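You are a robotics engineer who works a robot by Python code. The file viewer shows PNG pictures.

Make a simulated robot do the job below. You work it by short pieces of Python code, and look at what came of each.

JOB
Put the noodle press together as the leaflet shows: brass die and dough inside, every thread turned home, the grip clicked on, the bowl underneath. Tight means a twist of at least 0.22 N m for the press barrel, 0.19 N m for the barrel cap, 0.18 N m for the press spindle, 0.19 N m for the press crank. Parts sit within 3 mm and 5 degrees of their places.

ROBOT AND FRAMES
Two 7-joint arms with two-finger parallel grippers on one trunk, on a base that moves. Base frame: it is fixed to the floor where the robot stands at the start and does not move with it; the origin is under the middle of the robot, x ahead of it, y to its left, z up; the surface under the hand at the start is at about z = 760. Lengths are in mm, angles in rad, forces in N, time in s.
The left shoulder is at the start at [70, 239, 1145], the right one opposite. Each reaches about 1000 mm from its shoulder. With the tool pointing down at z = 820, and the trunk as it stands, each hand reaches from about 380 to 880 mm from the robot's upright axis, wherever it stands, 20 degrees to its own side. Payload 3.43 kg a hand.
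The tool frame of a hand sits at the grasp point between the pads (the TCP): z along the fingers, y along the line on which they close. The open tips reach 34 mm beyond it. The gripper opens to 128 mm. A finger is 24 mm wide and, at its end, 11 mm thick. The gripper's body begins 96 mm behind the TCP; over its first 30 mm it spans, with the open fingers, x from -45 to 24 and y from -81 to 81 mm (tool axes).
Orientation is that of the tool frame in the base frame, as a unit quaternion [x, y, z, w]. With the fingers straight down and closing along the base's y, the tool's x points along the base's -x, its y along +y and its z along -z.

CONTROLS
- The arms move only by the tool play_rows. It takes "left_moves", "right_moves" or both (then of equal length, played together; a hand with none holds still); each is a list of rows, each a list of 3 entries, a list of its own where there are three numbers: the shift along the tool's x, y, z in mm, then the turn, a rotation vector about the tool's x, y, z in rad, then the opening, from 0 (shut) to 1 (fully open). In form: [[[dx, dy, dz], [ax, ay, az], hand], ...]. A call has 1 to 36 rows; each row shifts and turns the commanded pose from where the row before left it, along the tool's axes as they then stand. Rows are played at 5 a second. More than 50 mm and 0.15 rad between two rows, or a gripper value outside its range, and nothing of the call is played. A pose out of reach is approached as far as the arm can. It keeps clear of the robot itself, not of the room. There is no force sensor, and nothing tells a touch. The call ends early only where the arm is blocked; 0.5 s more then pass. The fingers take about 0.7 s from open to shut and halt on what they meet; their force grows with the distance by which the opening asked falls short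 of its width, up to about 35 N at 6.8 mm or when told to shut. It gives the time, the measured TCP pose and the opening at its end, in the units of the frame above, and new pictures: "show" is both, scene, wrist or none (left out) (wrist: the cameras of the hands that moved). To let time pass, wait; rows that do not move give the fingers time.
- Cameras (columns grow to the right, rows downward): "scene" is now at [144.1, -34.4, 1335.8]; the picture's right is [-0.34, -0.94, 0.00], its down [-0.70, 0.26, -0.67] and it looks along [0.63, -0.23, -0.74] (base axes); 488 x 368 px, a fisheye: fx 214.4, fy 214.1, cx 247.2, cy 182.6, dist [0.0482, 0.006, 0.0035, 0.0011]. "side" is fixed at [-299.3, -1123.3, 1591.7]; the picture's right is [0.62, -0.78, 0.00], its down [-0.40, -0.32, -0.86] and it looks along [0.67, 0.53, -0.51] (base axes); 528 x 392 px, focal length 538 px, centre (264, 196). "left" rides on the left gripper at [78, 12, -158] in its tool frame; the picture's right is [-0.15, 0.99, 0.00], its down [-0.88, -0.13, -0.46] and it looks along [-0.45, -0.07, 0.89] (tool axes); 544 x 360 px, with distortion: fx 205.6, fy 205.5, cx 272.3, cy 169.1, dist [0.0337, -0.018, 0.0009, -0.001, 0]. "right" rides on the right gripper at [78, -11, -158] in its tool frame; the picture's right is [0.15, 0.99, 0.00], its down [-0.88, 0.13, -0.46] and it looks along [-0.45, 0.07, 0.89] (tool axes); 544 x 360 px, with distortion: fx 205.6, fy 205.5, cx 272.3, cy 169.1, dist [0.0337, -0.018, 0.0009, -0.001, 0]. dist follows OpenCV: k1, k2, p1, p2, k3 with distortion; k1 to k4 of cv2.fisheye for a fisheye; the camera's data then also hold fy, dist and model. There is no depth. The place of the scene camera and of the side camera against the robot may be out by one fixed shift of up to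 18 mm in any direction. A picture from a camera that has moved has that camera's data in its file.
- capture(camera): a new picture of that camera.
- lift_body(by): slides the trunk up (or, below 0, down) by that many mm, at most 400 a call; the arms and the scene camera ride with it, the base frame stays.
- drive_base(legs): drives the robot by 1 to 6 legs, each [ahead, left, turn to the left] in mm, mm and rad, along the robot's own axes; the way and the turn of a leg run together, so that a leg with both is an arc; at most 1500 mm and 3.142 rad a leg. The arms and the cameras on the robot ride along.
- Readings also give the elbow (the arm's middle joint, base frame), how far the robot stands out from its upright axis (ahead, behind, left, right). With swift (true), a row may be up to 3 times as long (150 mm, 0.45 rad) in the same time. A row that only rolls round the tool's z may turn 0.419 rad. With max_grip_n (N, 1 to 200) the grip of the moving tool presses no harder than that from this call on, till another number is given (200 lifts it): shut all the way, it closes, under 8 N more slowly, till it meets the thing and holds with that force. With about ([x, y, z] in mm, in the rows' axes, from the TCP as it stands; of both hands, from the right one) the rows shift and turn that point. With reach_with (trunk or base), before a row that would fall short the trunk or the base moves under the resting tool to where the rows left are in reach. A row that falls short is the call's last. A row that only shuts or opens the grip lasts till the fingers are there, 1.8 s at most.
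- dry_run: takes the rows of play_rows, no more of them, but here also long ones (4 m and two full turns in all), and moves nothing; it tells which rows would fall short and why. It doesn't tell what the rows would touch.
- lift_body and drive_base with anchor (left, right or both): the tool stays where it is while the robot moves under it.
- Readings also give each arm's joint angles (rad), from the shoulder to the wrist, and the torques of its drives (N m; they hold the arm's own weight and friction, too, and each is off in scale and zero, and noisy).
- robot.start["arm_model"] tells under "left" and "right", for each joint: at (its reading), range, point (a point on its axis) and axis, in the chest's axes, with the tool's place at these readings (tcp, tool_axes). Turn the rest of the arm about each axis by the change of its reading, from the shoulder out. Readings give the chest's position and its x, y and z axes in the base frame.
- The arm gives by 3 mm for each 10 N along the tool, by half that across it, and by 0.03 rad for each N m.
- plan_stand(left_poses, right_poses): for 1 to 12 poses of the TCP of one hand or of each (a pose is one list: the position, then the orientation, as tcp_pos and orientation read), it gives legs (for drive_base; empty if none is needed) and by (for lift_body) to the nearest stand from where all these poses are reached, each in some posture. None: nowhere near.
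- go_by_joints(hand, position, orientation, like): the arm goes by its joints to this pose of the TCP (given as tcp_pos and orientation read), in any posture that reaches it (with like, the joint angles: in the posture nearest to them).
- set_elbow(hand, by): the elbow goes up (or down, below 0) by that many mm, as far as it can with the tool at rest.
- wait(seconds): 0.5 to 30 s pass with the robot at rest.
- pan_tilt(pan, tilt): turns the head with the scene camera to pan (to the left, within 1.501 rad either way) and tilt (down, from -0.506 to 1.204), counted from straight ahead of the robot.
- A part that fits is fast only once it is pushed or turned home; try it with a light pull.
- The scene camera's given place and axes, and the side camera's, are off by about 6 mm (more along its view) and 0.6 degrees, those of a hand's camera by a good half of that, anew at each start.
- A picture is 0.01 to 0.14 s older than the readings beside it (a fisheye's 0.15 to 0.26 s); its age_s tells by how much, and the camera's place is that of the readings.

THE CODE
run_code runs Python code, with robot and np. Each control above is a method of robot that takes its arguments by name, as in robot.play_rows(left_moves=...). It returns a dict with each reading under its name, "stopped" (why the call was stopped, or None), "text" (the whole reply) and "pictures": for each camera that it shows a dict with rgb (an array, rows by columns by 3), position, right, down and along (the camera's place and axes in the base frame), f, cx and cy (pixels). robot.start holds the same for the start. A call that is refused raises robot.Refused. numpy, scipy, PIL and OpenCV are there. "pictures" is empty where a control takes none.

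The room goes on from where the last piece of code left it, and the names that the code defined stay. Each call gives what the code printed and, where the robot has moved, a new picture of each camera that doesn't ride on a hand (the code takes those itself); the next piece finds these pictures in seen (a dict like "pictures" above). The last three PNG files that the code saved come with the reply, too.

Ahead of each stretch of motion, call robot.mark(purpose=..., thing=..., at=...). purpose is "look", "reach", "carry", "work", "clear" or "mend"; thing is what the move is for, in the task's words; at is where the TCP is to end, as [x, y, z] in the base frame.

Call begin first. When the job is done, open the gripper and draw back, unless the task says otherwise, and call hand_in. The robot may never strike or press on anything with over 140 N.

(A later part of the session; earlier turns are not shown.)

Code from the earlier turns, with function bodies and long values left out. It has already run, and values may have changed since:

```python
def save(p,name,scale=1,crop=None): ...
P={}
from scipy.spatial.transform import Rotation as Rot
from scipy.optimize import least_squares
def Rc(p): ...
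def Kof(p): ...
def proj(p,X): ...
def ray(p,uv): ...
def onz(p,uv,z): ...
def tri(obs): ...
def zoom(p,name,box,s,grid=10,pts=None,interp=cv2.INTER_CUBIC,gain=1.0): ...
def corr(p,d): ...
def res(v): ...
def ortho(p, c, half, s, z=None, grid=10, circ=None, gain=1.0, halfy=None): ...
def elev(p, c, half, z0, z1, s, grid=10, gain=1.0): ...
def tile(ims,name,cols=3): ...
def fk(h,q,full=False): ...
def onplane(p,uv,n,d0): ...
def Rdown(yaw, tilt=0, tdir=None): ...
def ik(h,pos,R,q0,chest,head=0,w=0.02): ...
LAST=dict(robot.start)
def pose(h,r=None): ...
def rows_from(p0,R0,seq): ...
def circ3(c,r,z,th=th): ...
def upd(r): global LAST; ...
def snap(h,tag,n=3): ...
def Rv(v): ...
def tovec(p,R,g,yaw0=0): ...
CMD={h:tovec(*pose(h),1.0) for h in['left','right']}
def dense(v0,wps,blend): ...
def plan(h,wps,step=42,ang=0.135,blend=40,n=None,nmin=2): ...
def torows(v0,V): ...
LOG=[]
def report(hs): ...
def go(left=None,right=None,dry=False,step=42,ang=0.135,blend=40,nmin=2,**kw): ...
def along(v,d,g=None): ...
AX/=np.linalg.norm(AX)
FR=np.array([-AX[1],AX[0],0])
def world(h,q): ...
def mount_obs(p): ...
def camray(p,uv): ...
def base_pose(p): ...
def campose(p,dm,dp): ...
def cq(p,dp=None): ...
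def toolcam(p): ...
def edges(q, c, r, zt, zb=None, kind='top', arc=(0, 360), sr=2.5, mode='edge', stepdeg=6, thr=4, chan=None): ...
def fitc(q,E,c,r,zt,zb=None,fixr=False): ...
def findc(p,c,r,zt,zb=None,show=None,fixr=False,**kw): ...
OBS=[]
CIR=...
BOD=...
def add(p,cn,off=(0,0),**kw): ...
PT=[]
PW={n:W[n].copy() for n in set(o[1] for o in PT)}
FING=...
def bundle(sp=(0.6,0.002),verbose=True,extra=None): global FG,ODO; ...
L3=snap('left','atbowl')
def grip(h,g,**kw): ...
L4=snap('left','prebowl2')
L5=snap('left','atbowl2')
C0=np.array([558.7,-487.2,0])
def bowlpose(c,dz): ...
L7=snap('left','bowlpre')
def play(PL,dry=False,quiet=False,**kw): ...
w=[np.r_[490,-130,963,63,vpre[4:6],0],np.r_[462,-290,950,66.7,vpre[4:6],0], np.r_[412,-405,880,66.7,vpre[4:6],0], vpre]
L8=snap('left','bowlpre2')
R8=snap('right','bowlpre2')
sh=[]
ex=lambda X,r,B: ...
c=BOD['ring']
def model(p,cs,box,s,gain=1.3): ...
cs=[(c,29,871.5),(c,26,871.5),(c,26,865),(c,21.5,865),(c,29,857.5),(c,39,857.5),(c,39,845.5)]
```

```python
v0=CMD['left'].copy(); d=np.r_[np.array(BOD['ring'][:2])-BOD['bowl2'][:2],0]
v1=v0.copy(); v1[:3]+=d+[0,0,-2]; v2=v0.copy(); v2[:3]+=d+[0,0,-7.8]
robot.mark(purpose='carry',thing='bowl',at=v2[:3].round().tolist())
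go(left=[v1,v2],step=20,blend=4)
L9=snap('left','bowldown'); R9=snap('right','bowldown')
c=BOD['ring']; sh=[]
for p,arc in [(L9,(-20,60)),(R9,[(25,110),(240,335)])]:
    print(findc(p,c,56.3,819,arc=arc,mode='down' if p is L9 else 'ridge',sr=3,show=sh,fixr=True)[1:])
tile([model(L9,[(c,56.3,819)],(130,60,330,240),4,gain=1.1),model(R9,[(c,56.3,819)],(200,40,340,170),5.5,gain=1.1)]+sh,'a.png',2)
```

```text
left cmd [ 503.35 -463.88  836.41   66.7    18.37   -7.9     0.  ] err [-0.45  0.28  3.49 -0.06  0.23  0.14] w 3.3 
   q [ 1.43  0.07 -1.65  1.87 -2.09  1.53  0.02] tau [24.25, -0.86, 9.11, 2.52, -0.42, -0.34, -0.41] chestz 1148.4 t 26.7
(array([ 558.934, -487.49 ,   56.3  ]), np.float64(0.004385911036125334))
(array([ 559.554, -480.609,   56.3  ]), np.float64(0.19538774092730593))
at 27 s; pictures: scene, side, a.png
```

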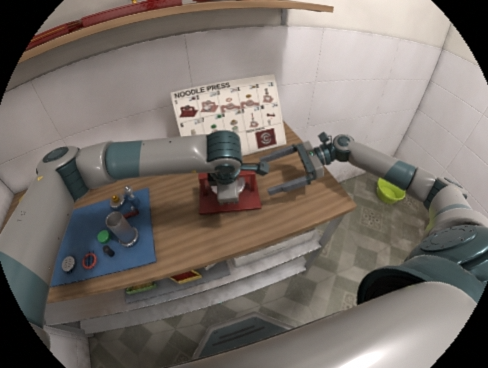

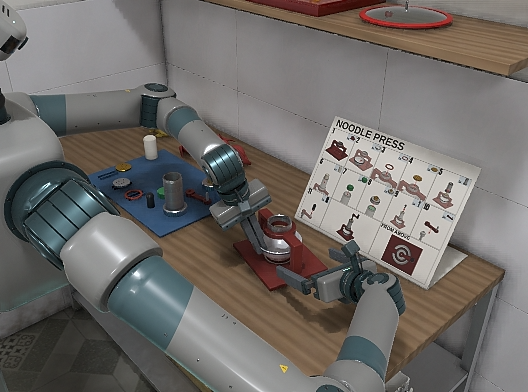

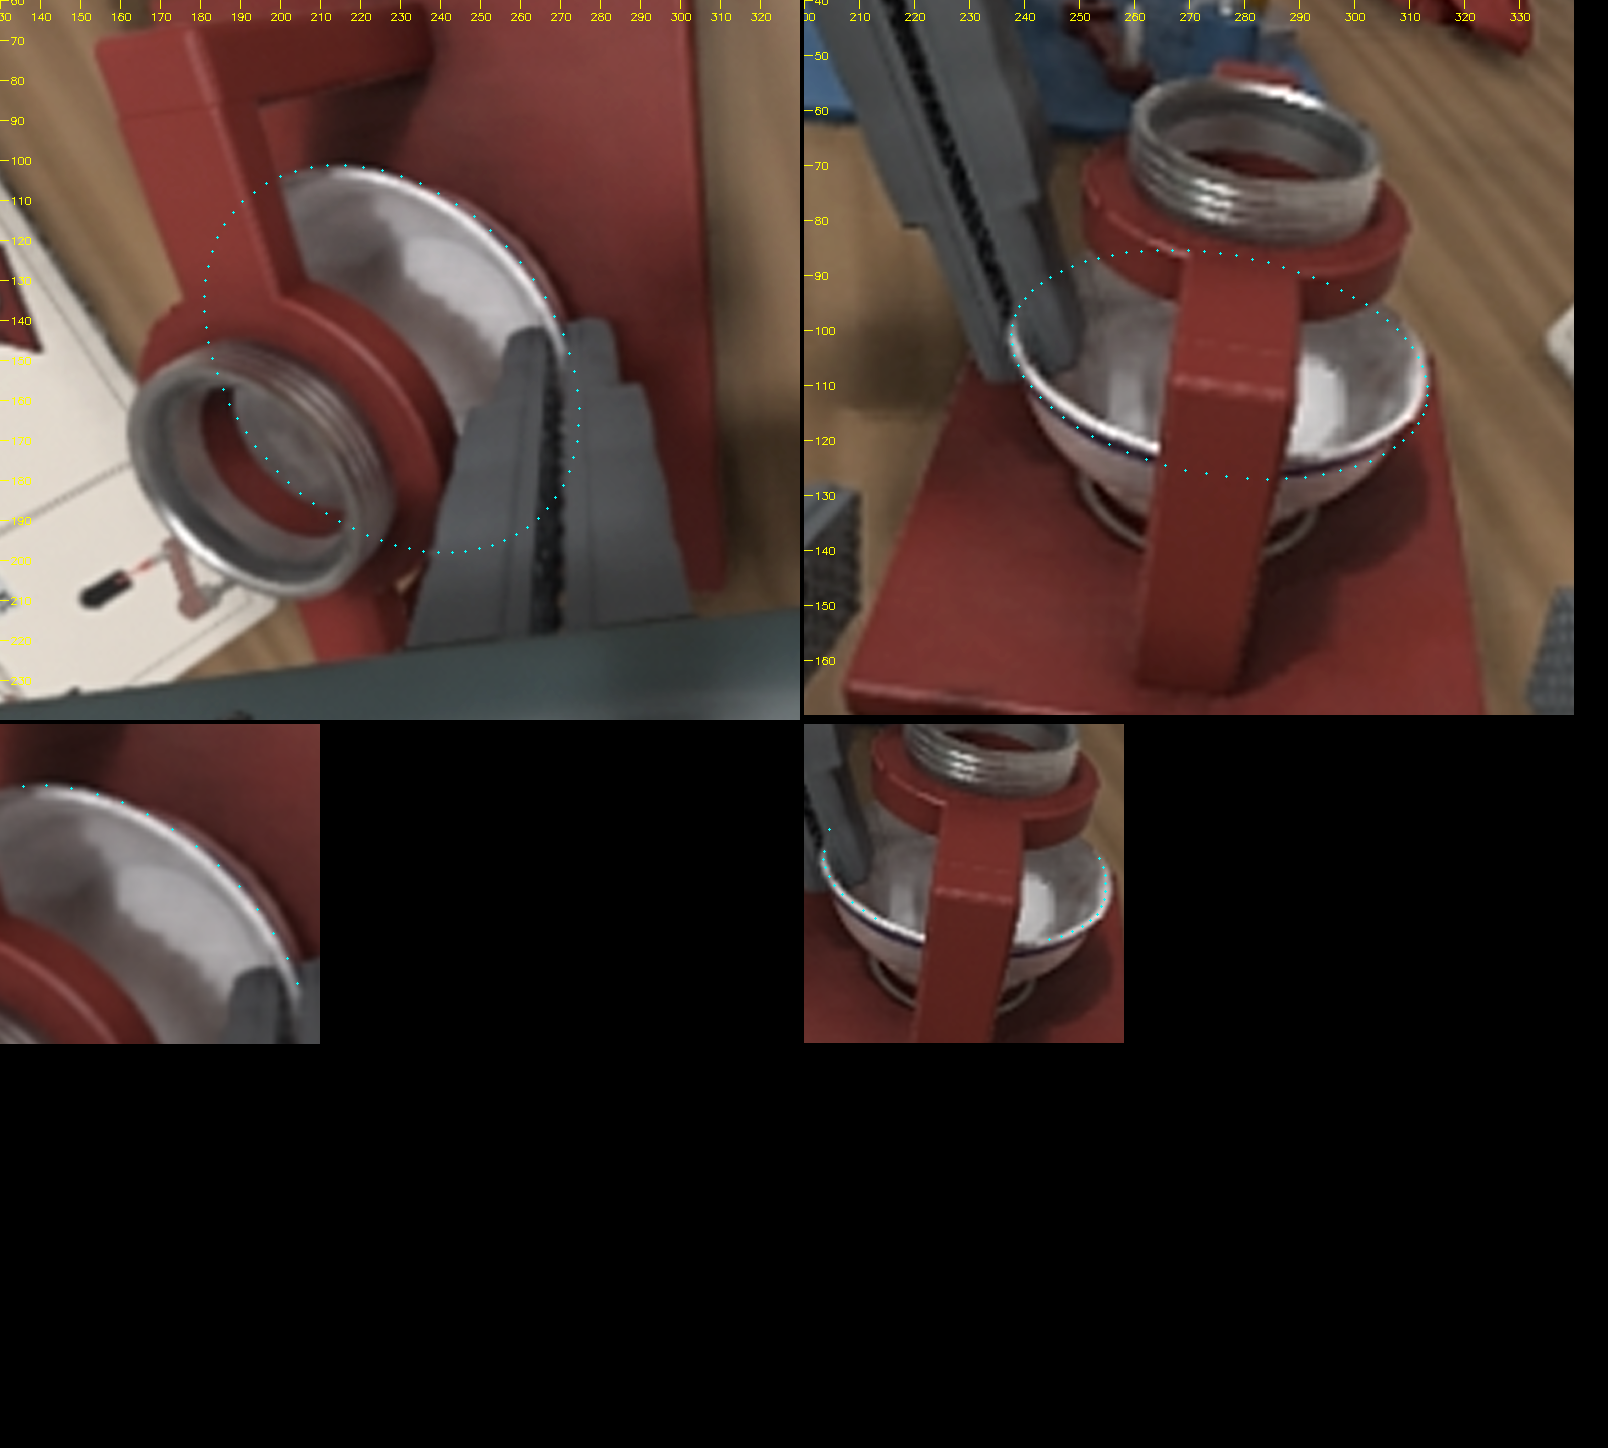

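```python
sh=[]
BOD['bowl3']=[558.5,-487.5,821,821]; CIR['bowl3']=['bowl3',56.3]
BOD['neck']=[558.3,-487.7,874.5,874.5]; CIR['neckO']=['neck',28.8]; CIR['neckI']=['neck',26]
add(L9,'bowl3',arc=(-20,60),mode='down',sr=3)
add(R9,'bowl3',arc=[(25,115),(280,340)],mode='down',sr=2)
add(L9,'neckO',arc=(80,280),mode='edge',sr=2); add(L8,'neckO',arc=(90,280),mode='edge',sr=2)
add(R9,'neckO',arc=(80,280),mode='edge',sr=2); add(R8,'neckO',arc=(80,280),mode='edge',sr=2); add(P['right'],'neckO',arc=(60,300),mode='edge',sr=2,chan=(-1,1,1))
add(R9,'ring',arc=[(28,75),(290,335)],mode='ridge',chan=(0,1,0),sr=2)
for p,a,b in [(R8,(266,109),(289,112)),(R9,(266,109),(289,112)),(L8,(96.3,82.5),(81.3,84.3)),(L9,(177.5,67.8),(153.8,70.3))]:
    PT+= [(p,'PT1',a,0.7),(p,'PT2',b,0.7)]
for n,uv in dict(S1=(207,164.8),S4=(325.2,181)).items(): PT.append((R9,n,uv,0.5))
PW['PT1']=np.r_[(C0-AX*87+FR*12)[:2],860]; PW['PT2']=np.r_[(C0-AX*87-FR*12)[:2],860]
PT[:]=[o for o in PT if not(o[1]=='neck' and o[0]['cam']!='side')]
tile(sh,'a.png',4)
ex=lambda X,r,B:[(r['bowl2']-r['bowl'])/0.1,(r['bowl1']-r['bowl'])/0.1,(r['bowl3']-r['bowl'])/0.1,(B['bowl1'][2]-B['bowl'][2])/0.2,(r['die']-r['gdie'])/0.2,*((B['neck']-B['ring'])[:2]/0.3)]
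bundle(sp=(0.8,0.002),extra=ex)
```

```text
left bowldown bowl3 [ 557.51 -487.55   56.01] 14 0.01
right bowldown bowl3 [ 558.11 -483.97   57.42] 24 0.18
left bowldown neckO [ 558.91 -488.24   29.31] 34 0.33
left bowlpre2 neckO [ 558.91 -487.4    29.12] 29 0.11
right bowldown neckO [ 556.23 -486.77   27.52] 32 0.19
right bowlpre2 neckO [ 552.69 -493.5    31.59] 25 0.12
right start neckO [ 558.1  -487.27   29.57] 40 0.1
right bowldown ring [ 558.81 -486.22   34.63] 15 0.0
cost 154.2 finger [11.581  0.663 33.202] odo [ 0.662  1.884 -0.002]
left [ 1.71  2.   -5.99] [-1.4 -1.4  1.3]
right [ 1.51 -0.94 -8.05] [ 6.4  4.4 -1.7]
scene [-0.35 10.7  -3.46] [ 5.6 -1.4 -5.2]
side [-7.28  5.94  2.52] [ 2.9 -3.  -1.6]
   left start [1.3 1.  0.6] [-1.9 -0.4 -0.9]
   right start [-0.5  1.  -0.3] [-0.1  0.2 -2.2]
   scene start [ 0.5  1.6 -0. ] [ 0.1  0.1 -2. ]
   side start [-0.  0. -0.] [-0.  0. -0.]
   left afterdrive [0.2 0.7 0.7] [ 1.2 -0.8 -1. ]
   right afterdrive [0.2 0.6 0. ] [-0.2  0.5  0.8]
   right prehold [ 0.   0.  -0.5] [-1.   0.2 -0.9]
   left prebowl [-0.3 -0.4 -0.2] [ 0.4  0.3 -1.2]
   left atbowl [ 0.  -0.4  0.4] [-0.4  0.3 -0.2]
   left prebowl2 [-0.8 -1.1 -0.1] [-1.   0.3 -0. ]
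   left atbowl2 [-0.5  0.2  0.1] [-0.3 -0.4  0.5]
   left bowlpre [0.2 0.5 0.5] [ 0.4 -0.1 -0.5]
   left bowlpre2 [ 1.3  0.3 -1.1] [0.3 0.6 0.5]
   right bowlpre2 [-0.3 -0.8  0.2] [-0.5 -0.1  0.3]
   left bowldown [-0.1  0.7 -0.3] [-0.2  0.5  0.5]
   right bowldown [-0.1 -0.4 -0.1] [ 0.6  1.2 -0.5]
{'A': [439.0, -187.4, 766.0], 'B': [513.4, 244.3, 765.9], 'D': [730.5, -237.3, 766.0], 'PT1': [512.4, -561.2, 860.2], 'PT2': [533.9, -571.1, 859.7], 'S1': [446.5, -546.5, 774.0], 'S2': [525.6, -365.7, 773.8], 'S3': [669.4, -428.9, 774.0], 'S4': [589.9, -609.7, 773.9], 'captop': [718.0, -113.0, 801.6], 'crankhub': [638.1, -100.6, 781.6], 'crankpin': [637.5, -170.2, 801.6], 'doughtop': [732.4, 174.3, 840.7], 'griptop': [523.2, -58.3, 807.4], 'neck': [558.1, -487.6, 872.4], 'ringc': [558.1, -487.6, 774.7], 'spintop': [679.9, -179.5, 853.3]}
{'barrel': [550.9, -131.9, 877.5], 'bowl': [675.1, 64.0, 810.1], 'bowl1': [624.1, 114.3, 810.1], 'bowl2': [466.4, -447.6, 827.7], 'bowl3': [557.4, -486.6, 821.5], 'die': [627.0, 189.4, 772.3], 'gasket': [527.3, 20.0, 779.4], 'gdie': [549.1, 102.4, 780.8], 'neck': [558.2, -487.6, 873.8], 'ring': [558.1, -487.6, 774.7]}
{'barrelO': 25.9, 'bowl': 56.4, 'bowl1': 56.38, 'bowl2': 56.43, 'bowl3': 56.43, 'die': 24.84, 'gasketO': 25.56, 'gdie': 25.06, 'neckO': 29.49, 'ring': 34.37}
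   res ('left', 'start', 'S2') [-1.76  0.21]
   res ('right', 'afterdrive', 'S4') [0.16 1.21]
   res ('right', 'afterdrive', 'spintop') [-0.21 -0.98]
   res ('right', 'bowlpre2', 'PT2') [-0.67  0.91]
   res ('left', 'bowldown', 'neckO') [-0.05  0.44]
   res ('right', 'bowldown', 'neckO') [-0.32  0.5 ]
   res ('right', 'bowlpre2', 'neckO') [-0.21  0.49]
at 27 s; pictures: a.png
```

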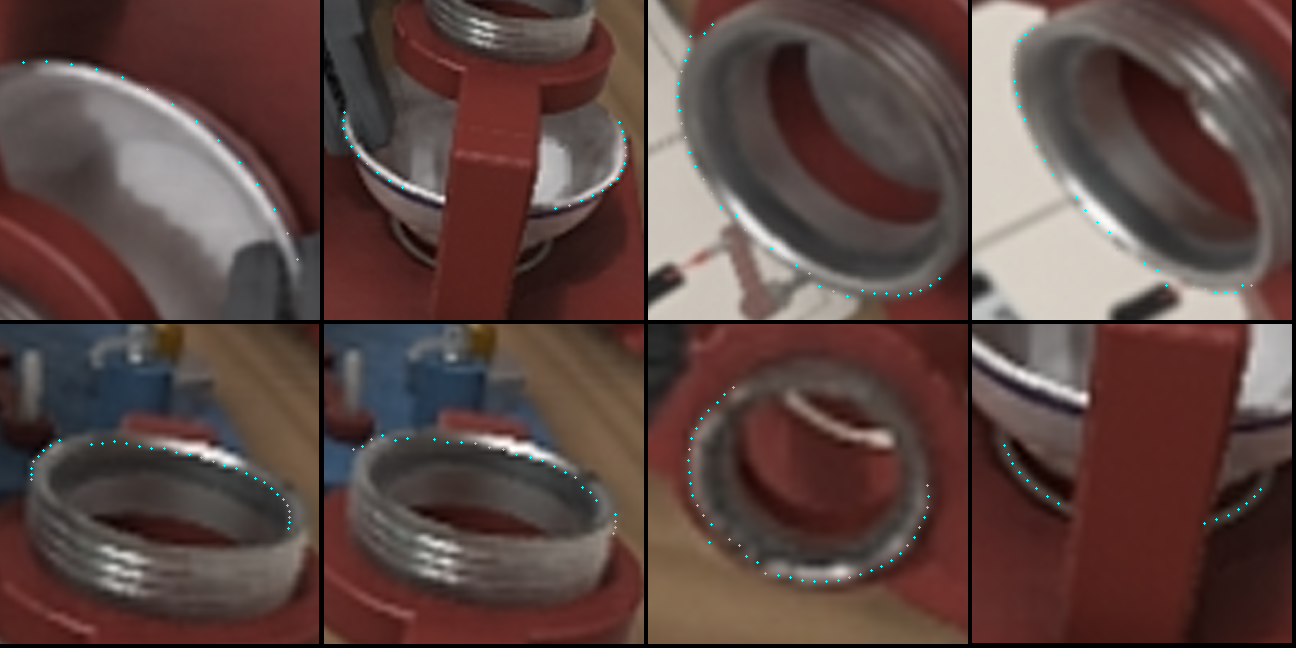

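```python
OBS[:]=[o for o in OBS if not(o[1]=='neckO' and o[0] in (R8,R9))] if False else [o for o in OBS if not(o[1]=='neckO' and (o[0] is R8 or o[0] is R9))]
v=CMD['left']+[0.6,-0.8,-3,0,0,0,0]
robot.mark(purpose='carry',thing='bowl',at=v[:3].round().tolist())
go(left=[v])
robot.mark(purpose='clear',thing='bowl',at=along(v,[0,3,-70])[:3].round().tolist())
grip('left',0.07)
v=CMD['left'].copy()
go(left=[along(v,[0,0.5,-24])],step=14,quiet=True)
R10=snap('right','bowlfree')
vg=np.array([527.3,20.0,848,-9.7,0,0,0.52])
robot.mark(purpose='reach',thing='gasket',at=[527,20,810])
go(left=[along(v,[0,3,-95],0.1),np.array([505,-280,960,45,8,-4,0.3]),np.array([520,-40,955,5,0,0,0.5]),vg+[0,0,30,0,0,0,0],vg],blend=70)
L10=snap('left','pregasket'); R11=snap('right','bowlfree2')
save(L10,'a.png',2); zoom(R11,'b.png',(200,40,340,195),6)
```

```text
left cmd [ 503.95 -464.68  833.41   66.7    18.37   -7.9     0.  ] err [-0.05  0.48  2.89  0.1   0.24  0.17] w 3.3 
   q [ 1.42  0.07 -1.66  1.87 -2.1   1.53  0.01] tau [24.12, -2.68, 9.03, 2.79, -0.62, -0.34, -0.26] chestz 1148.4 t 27.5
left cmd [ 503.95 -464.68  833.41   66.7    18.37   -7.9     0.07] err [0.15 0.28 2.79 0.1  0.18 0.26] w 8.0 
   q [ 1.42  0.07 -1.66  1.86 -2.1   1.53  0.01] tau [23.88, -2.4, 8.15, 2.72, -0.25, -0.31, -0.24] chestz 1148.4 t 28.3
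left cmd [527.3   20.   848.    -9.7    0.     0.     0.52] err [-0.3   0.9   3.2   0.3   0.23 -0.02] w 66.1 
   q [ 1.42  1.2  -1.55  2.18 -1.69  1.5  -2.15] tau [16.95, 1.44, 8.28, 2.49, 0.25, -0.23, -0.29] chestz 1143.7 t 34.2
at 34 s; pictures: scene, side, a.png, b.png
```

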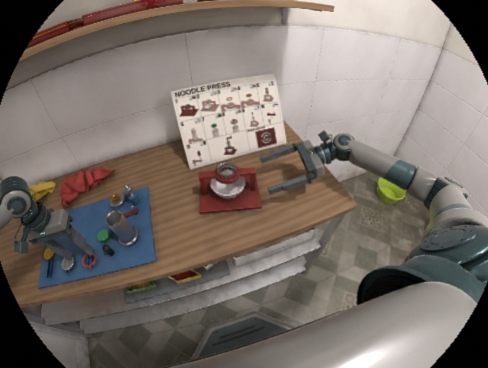

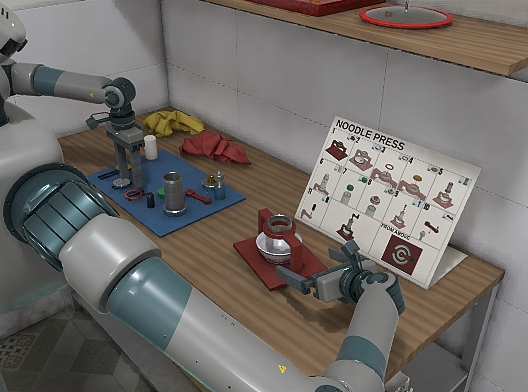

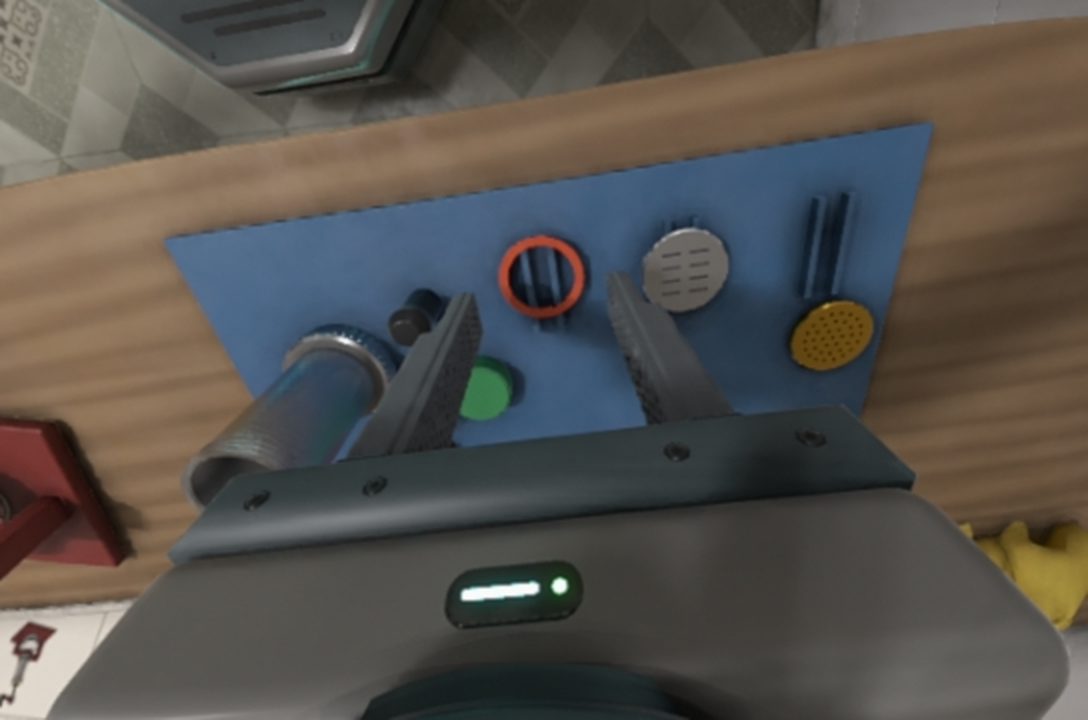

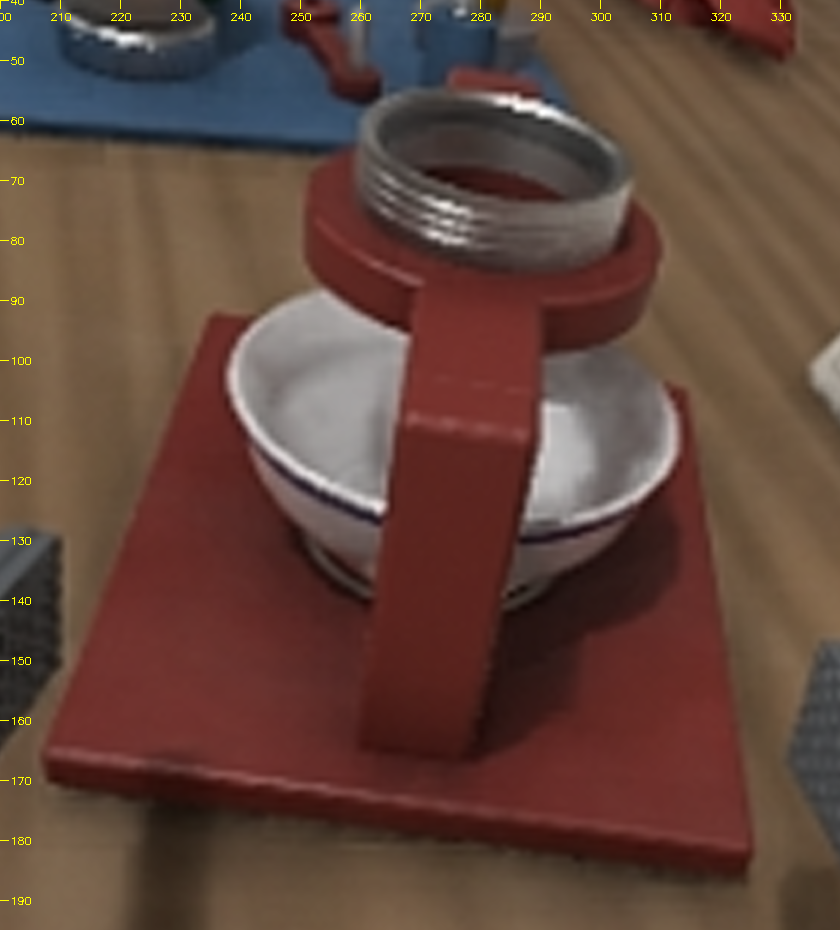

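```python
def rebase(h,since,last=None):
    L=[l for l in LOG if l[0]==h and l[5]>=since]
    c=CMD[h][:3].copy()
    def T(x,v): Rr=Rot.from_rotvec(x[3:]).as_matrix(); return c+Rr@(v[:3]-c)+x[:3],Rr@Rv(v)
    def f(x):
        o=[]
        for l in L:
            p,R=T(x,l[1]); o+=[(l[2][:3]-p)/0.9,Rot.from_matrix(Rv(l[2])@R.T).as_rotvec()/0.002]
        return np.concatenate(o)
    s=least_squares(f,np.zeros(6),loss='soft_l1'); print('offset',s.x[:3].round(2),np.degrees(s.x[3:]).round(2),'n',len(L),'res mm',(s.fun.reshape(-1,6)[:,:3]*0.9).round(1).tolist()[-6:])
    for l in L: l[1][:]=tovec(*T(s.x,l[1]),l[1][6],l[1][3])
    CMD[h]=tovec(*T(s.x,CMD[h]),CMD[h][6],CMD[h][3])
rebase('left',22); print(CMD['left'])
sh=[]
add(L10,'gasketO',kind='sil',chan=(1,0,-1),mode='down',sr=3); add(L10,'gdie',arc=[(70,200)],chan=(1,0,0),mode='down',sr=3); add(L10,'die',arc=(70,290),chan=(1,0,-1),mode='down',sr=3)
BOD['bowl4']=[558,-487.5,818.5,818.5]; CIR['bowl4']=['bowl4',56.4]
add(R11,'bowl4',arc=[(25,115),(225,340)],mode='down',sr=2)
C11=snap('scene','bowlfree'); S11=snap('side','bowlfree')
tile(sh,'a.png',4)
zoom(L10,'b.png',(185,85,445,215),5.5,gain=1.2)
print(proj(cq(L10),[PW['A'],PW['B'],PW['griptop'],PW['S2'],PW['S3']]))
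```

```text
offset [-0.67  0.27  3.43] [ 0.08 -0.24  0.1 ] n 5 res mm [[0.8, -1.8, -1.4], [-0.7, 0.0, 0.8], [-0.3, 0.2, 0.2], [-0.1, 0.0, 0.1], [0.4, 0.6, -0.2]]
[526.635  20.265 851.433  -9.6     0.242   0.082   0.52 ]
left pregasket gasketO [526.73  20.34  25.35] 60 0.1
left pregasket gdie [548.05 102.31  25.34] 21 0.1
left pregasket die [625.79 188.96  25.15] 37 0.09
right bowlfree2 bowl4 [ 557.45 -489.98   55.76] 34 0.09
[[ 81.803 118.946]
 [465.817  62.118]
 [202.378 164.759]
 [ 19.374 213.845]
 [ 57.725 282.418]]
at 34 s; pictures: a.png, b.png
```

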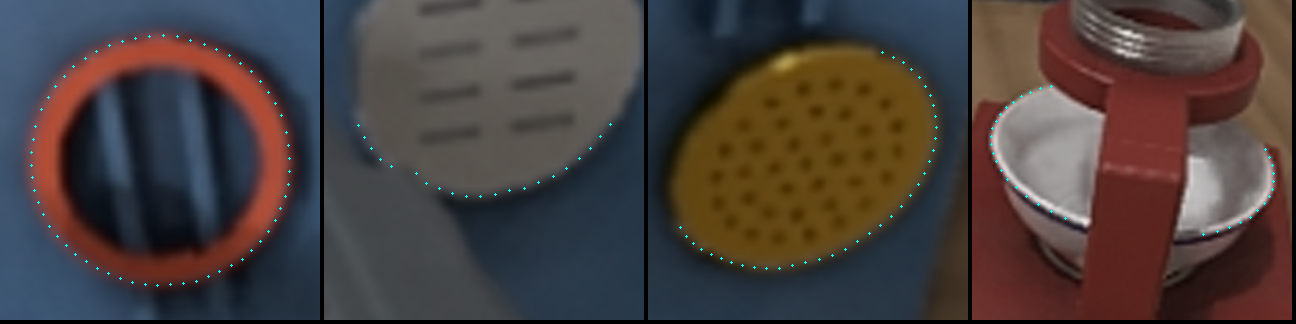

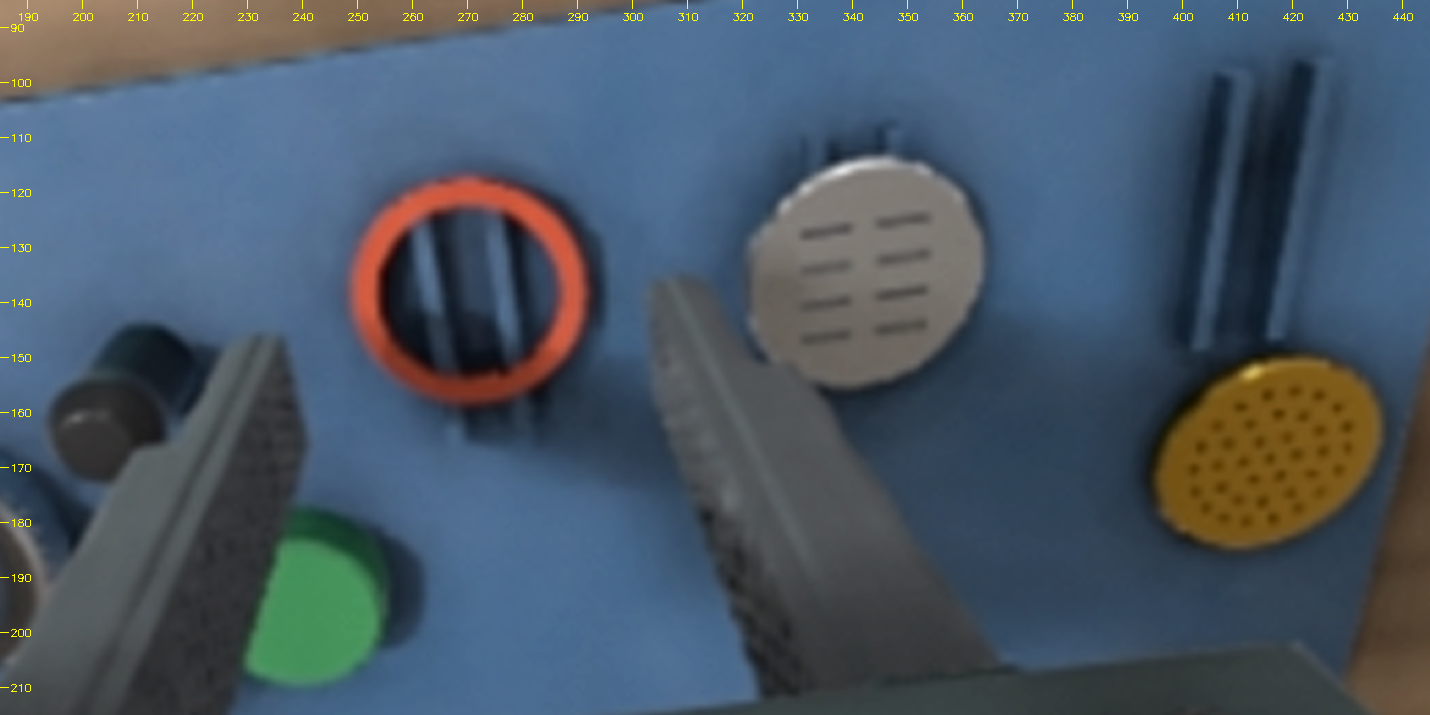

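```python
for n,uv in dict(A=(82.5,119.3),B=(466.3,61.7),griptop=(203.3,163.6)).items(): PT.append((L10,n,uv,0.8))
FING['left']+=[(1,-1,66.1,(235.8,146.2)),(-1,-1,66.1,(241,165.8)),(1,1,66.1,(303,137))]
OBS[:]=[o for o in OBS if not(o[1]=='bowl4')]
BOD['gasket'][3]=BOD['gasket'][2]-4
bundle(sp=(0.8,0.002),extra=ex,verbose=False); print({b:np.round(v,1).tolist() for b,v in BOD.items()},{c:round(float(v[1]),2) for c,v in CIR.items()},L10['dp'])
g=BOD['gasket']
vg=np.array([g[0],g[1],g[3]+34,-9.7,0,0,0.48])
robot.mark(purpose='reach',thing='gasket',at=vg[:3].round().tolist())
go(left=[vg],step=16)
L11=snap('left','atgasket'); sh=[]
add(L11,'gasketO',kind='sil',chan=(1,0,-1),mode='down',sr=3)
t,R=pose('left'); print('tool',R.T@(np.array(g[:3])-t))
zoom(L11,'a.png',(215,110,335,210),10,gain=1.2)
```

```text
cost 127.9 finger [11.55   0.849 33.117] odo [ 0.388  1.228 -0.001]
left [ 2.44  2.05 -6.83] [ 0.4 -1.6  1.2]
right [ 1.44 -0.97 -7.94] [ 6.6  4.4 -2. ]
scene [-0.23 10.36 -4.35] [ 5.8 -1.1 -5.6]
side [-5.96  6.45  2.06] [ 2.5 -2.2 -1.7]
{'gasket': [527.0, 19.9, 780.3, 776.3], 'gdie': [548.8, 102.4, 781.1, 775.5], 'die': [626.8, 189.5, 772.9, 766.9], 'bowl': [674.9, 64.0, 810.7, 810.7], 'ring': [558.2, -488.0, 774.9, 774.9], 'neck': [558.2, -487.9, 875.0, 875.0], 'barrel': [550.5, -131.8, 878.5, 878.5], 'green': [587.8, -47.6, 781.3, 763.0], 'bowl2': [466.5, -448.2, 827.5, 827.5], 'bowl1': [623.7, 114.3, 810.7, 810.7], 'bowl3': [557.3, -486.9, 821.6, 821.6], 'bowl4': [558.0, -487.5, 818.5, 818.5]} {'gasketO': 25.46, 'gasketI': 19.87, 'gdie': 25.13, 'die': 24.96, 'bowl': 56.45, 'ring': 34.41, 'neckO': 29.29, 'barrelO': 25.89, 'green': 21.7, 'bowl2': 56.49, 'bowl1': 56.43, 'bowl3': 56.46, 'neckI': 26.0, 'bowl4': 56.4} [ 0.218 -0.274  0.453 -0.001 -0.    -0.   ]
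left cmd [526.97  19.95 810.27  -9.7    0.     0.     0.48] err [ 1.73  0.05 -0.87  0.18  0.    0.  ] w 62.2 
   q [ 1.34  1.18 -1.58  2.15 -1.77  1.43 -2.15] tau [16.04, 3.85, 7.59, 3.29, 0.12, -0.39, -0.2] chestz 1143.7 t 35.6
left atgasket gasketO [526.96  20.08  25.23] 60 0.12
tool [ 1.695 -0.335 29.128]
at 36 s; pictures: scene, side, a.png
```

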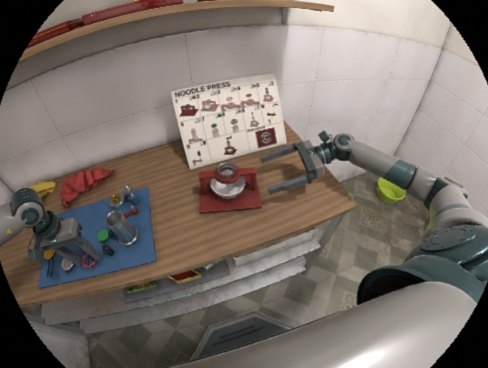

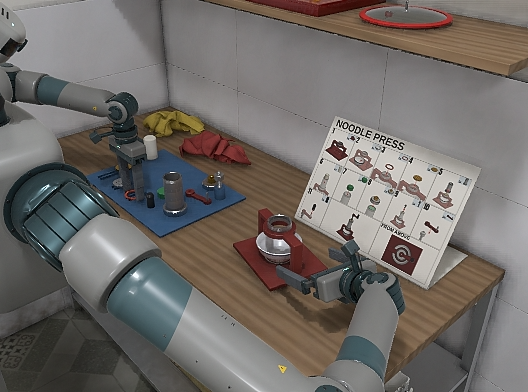

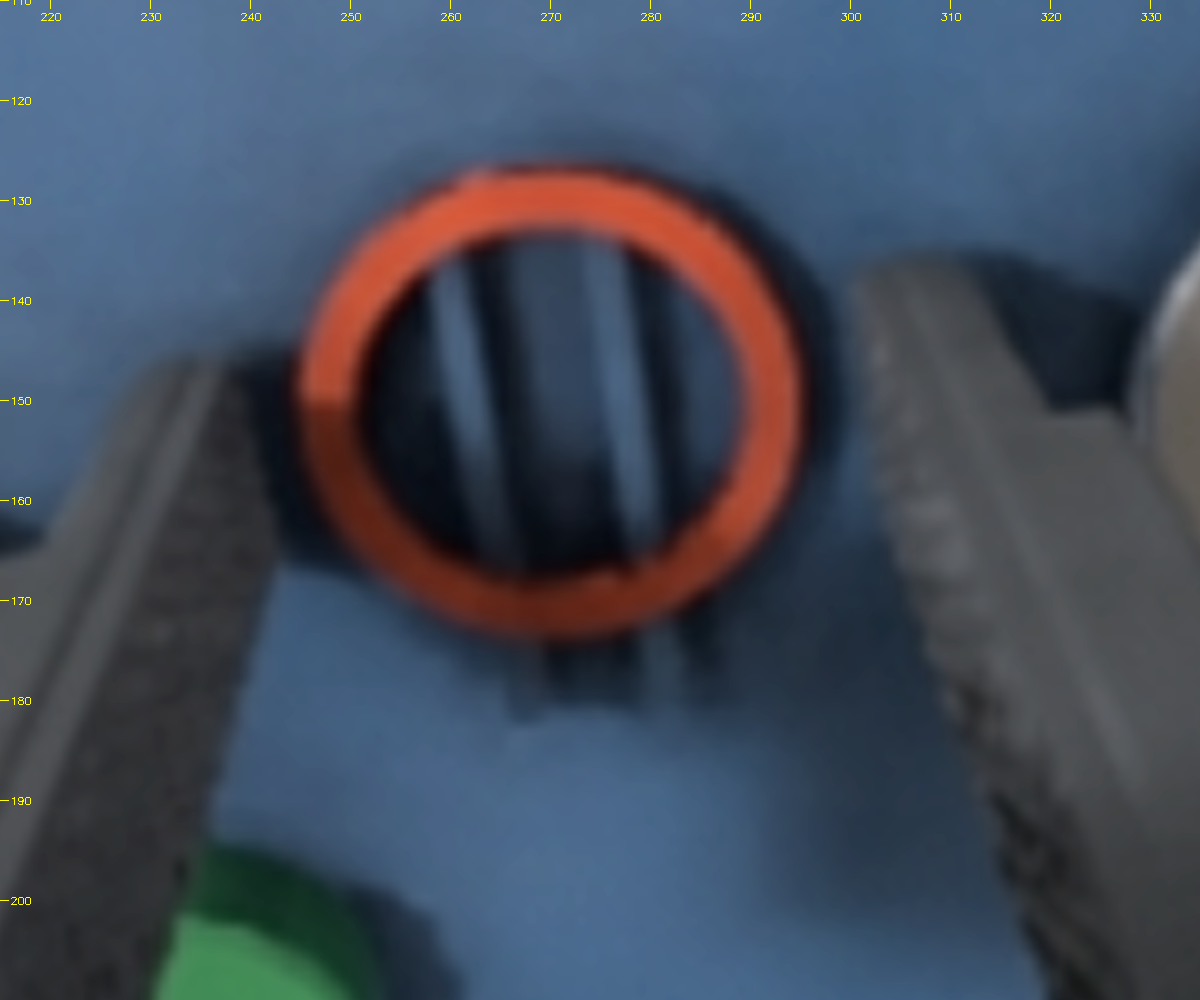

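```python
robot.mark(purpose='reach',thing='gasket',at=vg[:3].round().tolist())
grip('left',0,max_grip_n=12)
L12=snap('left','gasketheld')
assert 45<LAST['left_width']<53
C0=np.r_[BOD['neck'][:2],0]
v0=CMD['left'].copy(); vn=np.r_[C0[:2],922,66.7,0,0,0]
robot.mark(purpose='carry',thing='gasket',at=[558,-488,910])
go(left=[v0+[0,0,60,0,0,0,0],np.array([530,-30,955,0,0,0,0]),np.array([552,-440,955,62,0,0,0]),vn],blend=60)
L13=snap('left','gasketpre'); R13=snap('right','gasketpre')
tile([zoom(L12,None,(215,95,335,210),6,gain=1.2),zoom(L13,None,(215,95,335,210),6,gain=1.2)],'a.png',2)
zoom(R13,'b.png',(235,15,330,105),10,gain=1.2)
```

```text
left cmd [526.97  19.95 810.27  -9.7    0.     0.     0.  ] err [ 1.33 -0.45 -0.67 -0.17  0.01  0.11] w 50.4 
   q [ 1.34  1.18 -1.58  2.15 -1.77  1.44 -2.16] tau [16.05, 3.87, 7.51, 3.0, 0.24, -0.06, -0.4] chestz 1143.7 t 37.1
left cmd [ 558.21 -487.86  922.     66.7     0.      0.      0.  ] err [ 0.59  2.06  0.2  -0.11 -0.03  0.25] w 50.4 
   q [ 1.57 -0.02 -1.54  1.38 -1.58  1.61 -0.4 ] tau [26.87, -0.52, 8.74, 1.66, 0.17, -0.36, -0.34] chestz 1149.7 t 41.8
at 42 s; pictures: scene, side, a.png, b.png
```

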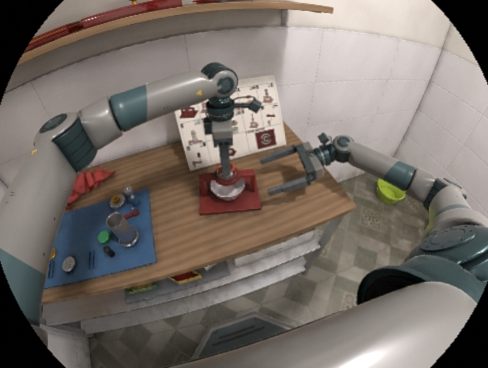

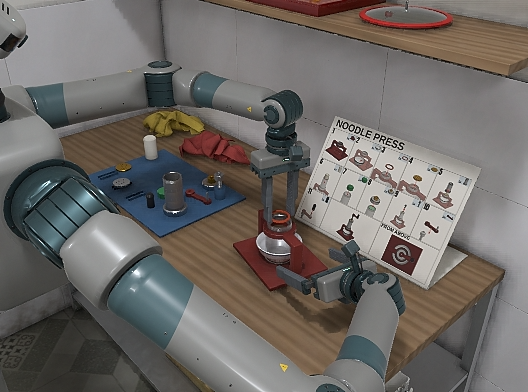

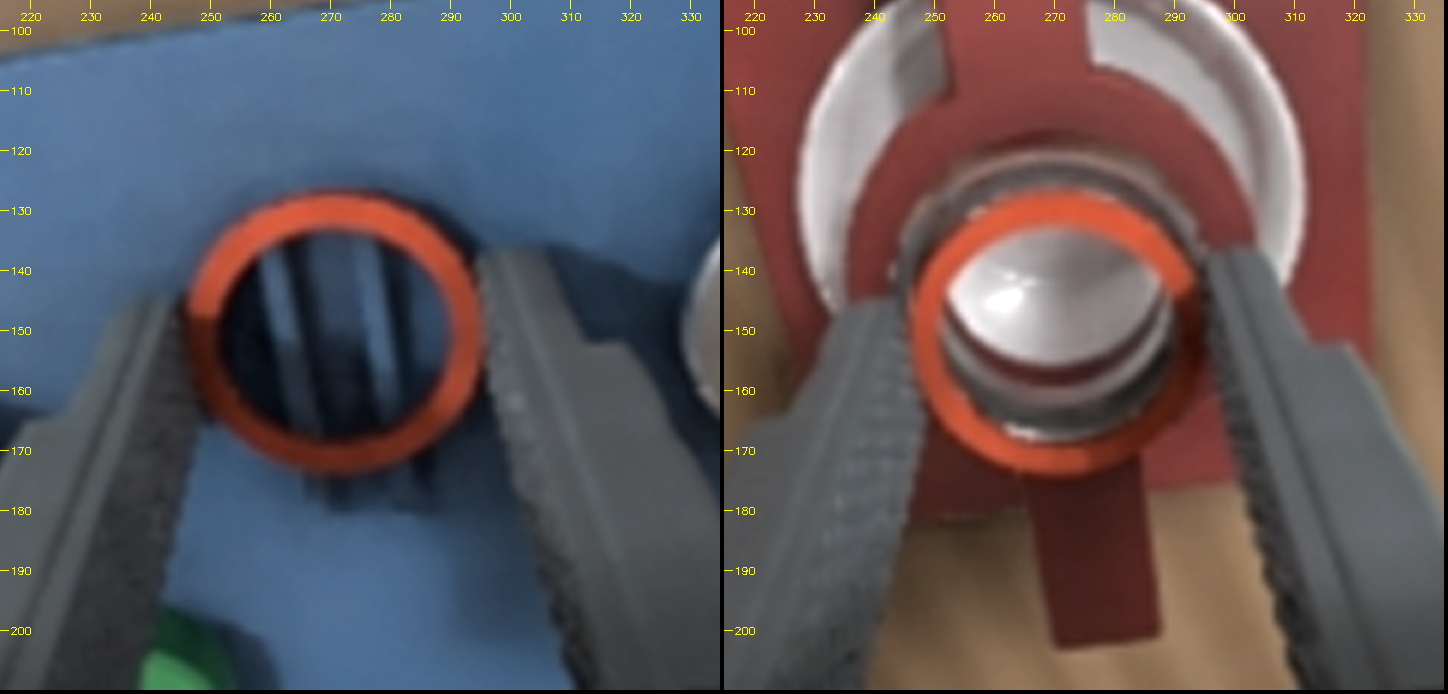

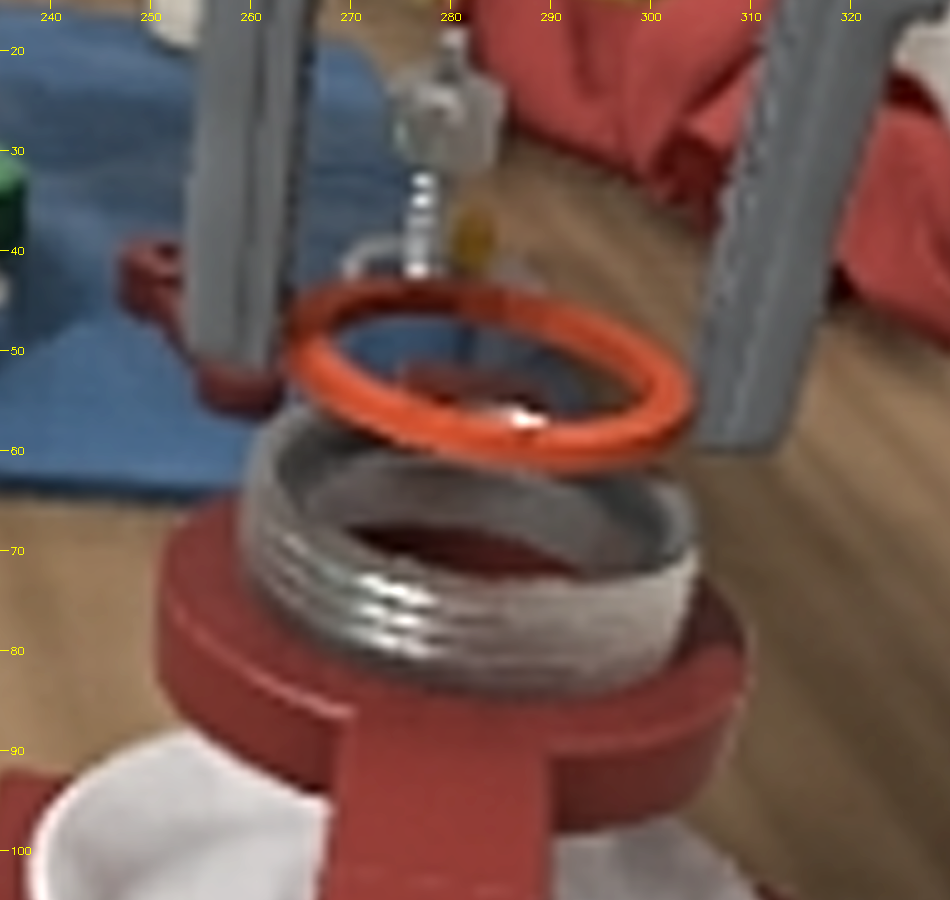

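```python
sh=[]
BOD['gasket2']=[558.5,-487,892,888]; CIR['gasket2']=['gasket2',25.2]
BOD['yoke']=[558.2,-487.9,860,848.5]; CIR['yoke']=['yoke',39]
add(L13,'gasket2',kind='sil',chan=(1,0,-1),mode='down',sr=3); add(R13,'gasket2',kind='sil',chan=(1,0,-1),mode='down',sr=3)
add(L13,'yoke',kind='sil',arc=[(25,80),(280,335)],chan=(0,1,0),mode='up',sr=2.5,stepdeg=4)
add(R13,'yoke',kind='sil',arc=[(22,70),(290,338)],chan=(0,1,0),mode='up',sr=2.5,stepdeg=4)
add(L9,'yoke',kind='sil',arc=[(-25,45)],chan=(0,1,0),mode='up',sr=2.5,stepdeg=4)
add(L13,'bowl4',arc=[(20,105),(262,340)],mode='down',sr=2.5)
add(R13,'bowl4',arc=[(25,115),(225,340)],mode='down',sr=2)
tile(sh,'a.png',4)
q=cq(L13); print(proj(q,[PW[n] for n in['S1','S2','S3','S4','PT1','PT2']]))
zoom(L13,'b.png',(195,45,345,215),7,gain=1.2)
```

```text
left gasketpre gasket2 [ 557.41 -486.77   25.27] 52 0.1
right gasketpre gasket2 [ 556.19 -488.42   24.27] 60 0.16
left gasketpre yoke [ 559.02 -486.78   40.17] 26 0.1
right gasketpre yoke [ 559.66 -484.18   40.46] 23 0.09
left bowldown yoke [ 558.73 -487.83   39.34] 17 0.07
left gasketpre bowl4 [ 558.77 -487.45   56.21] 27 0.02
right gasketpre bowl4 [ 557.21 -489.37   55.77] 35 0.08
[[319.592  36.964]
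 [323.552 171.836]
 [234.31  182.971]
 [200.773  56.24 ]
 [269.068  54.619]
 [244.811  57.974]]
at 42 s; pictures: a.png, b.png
```

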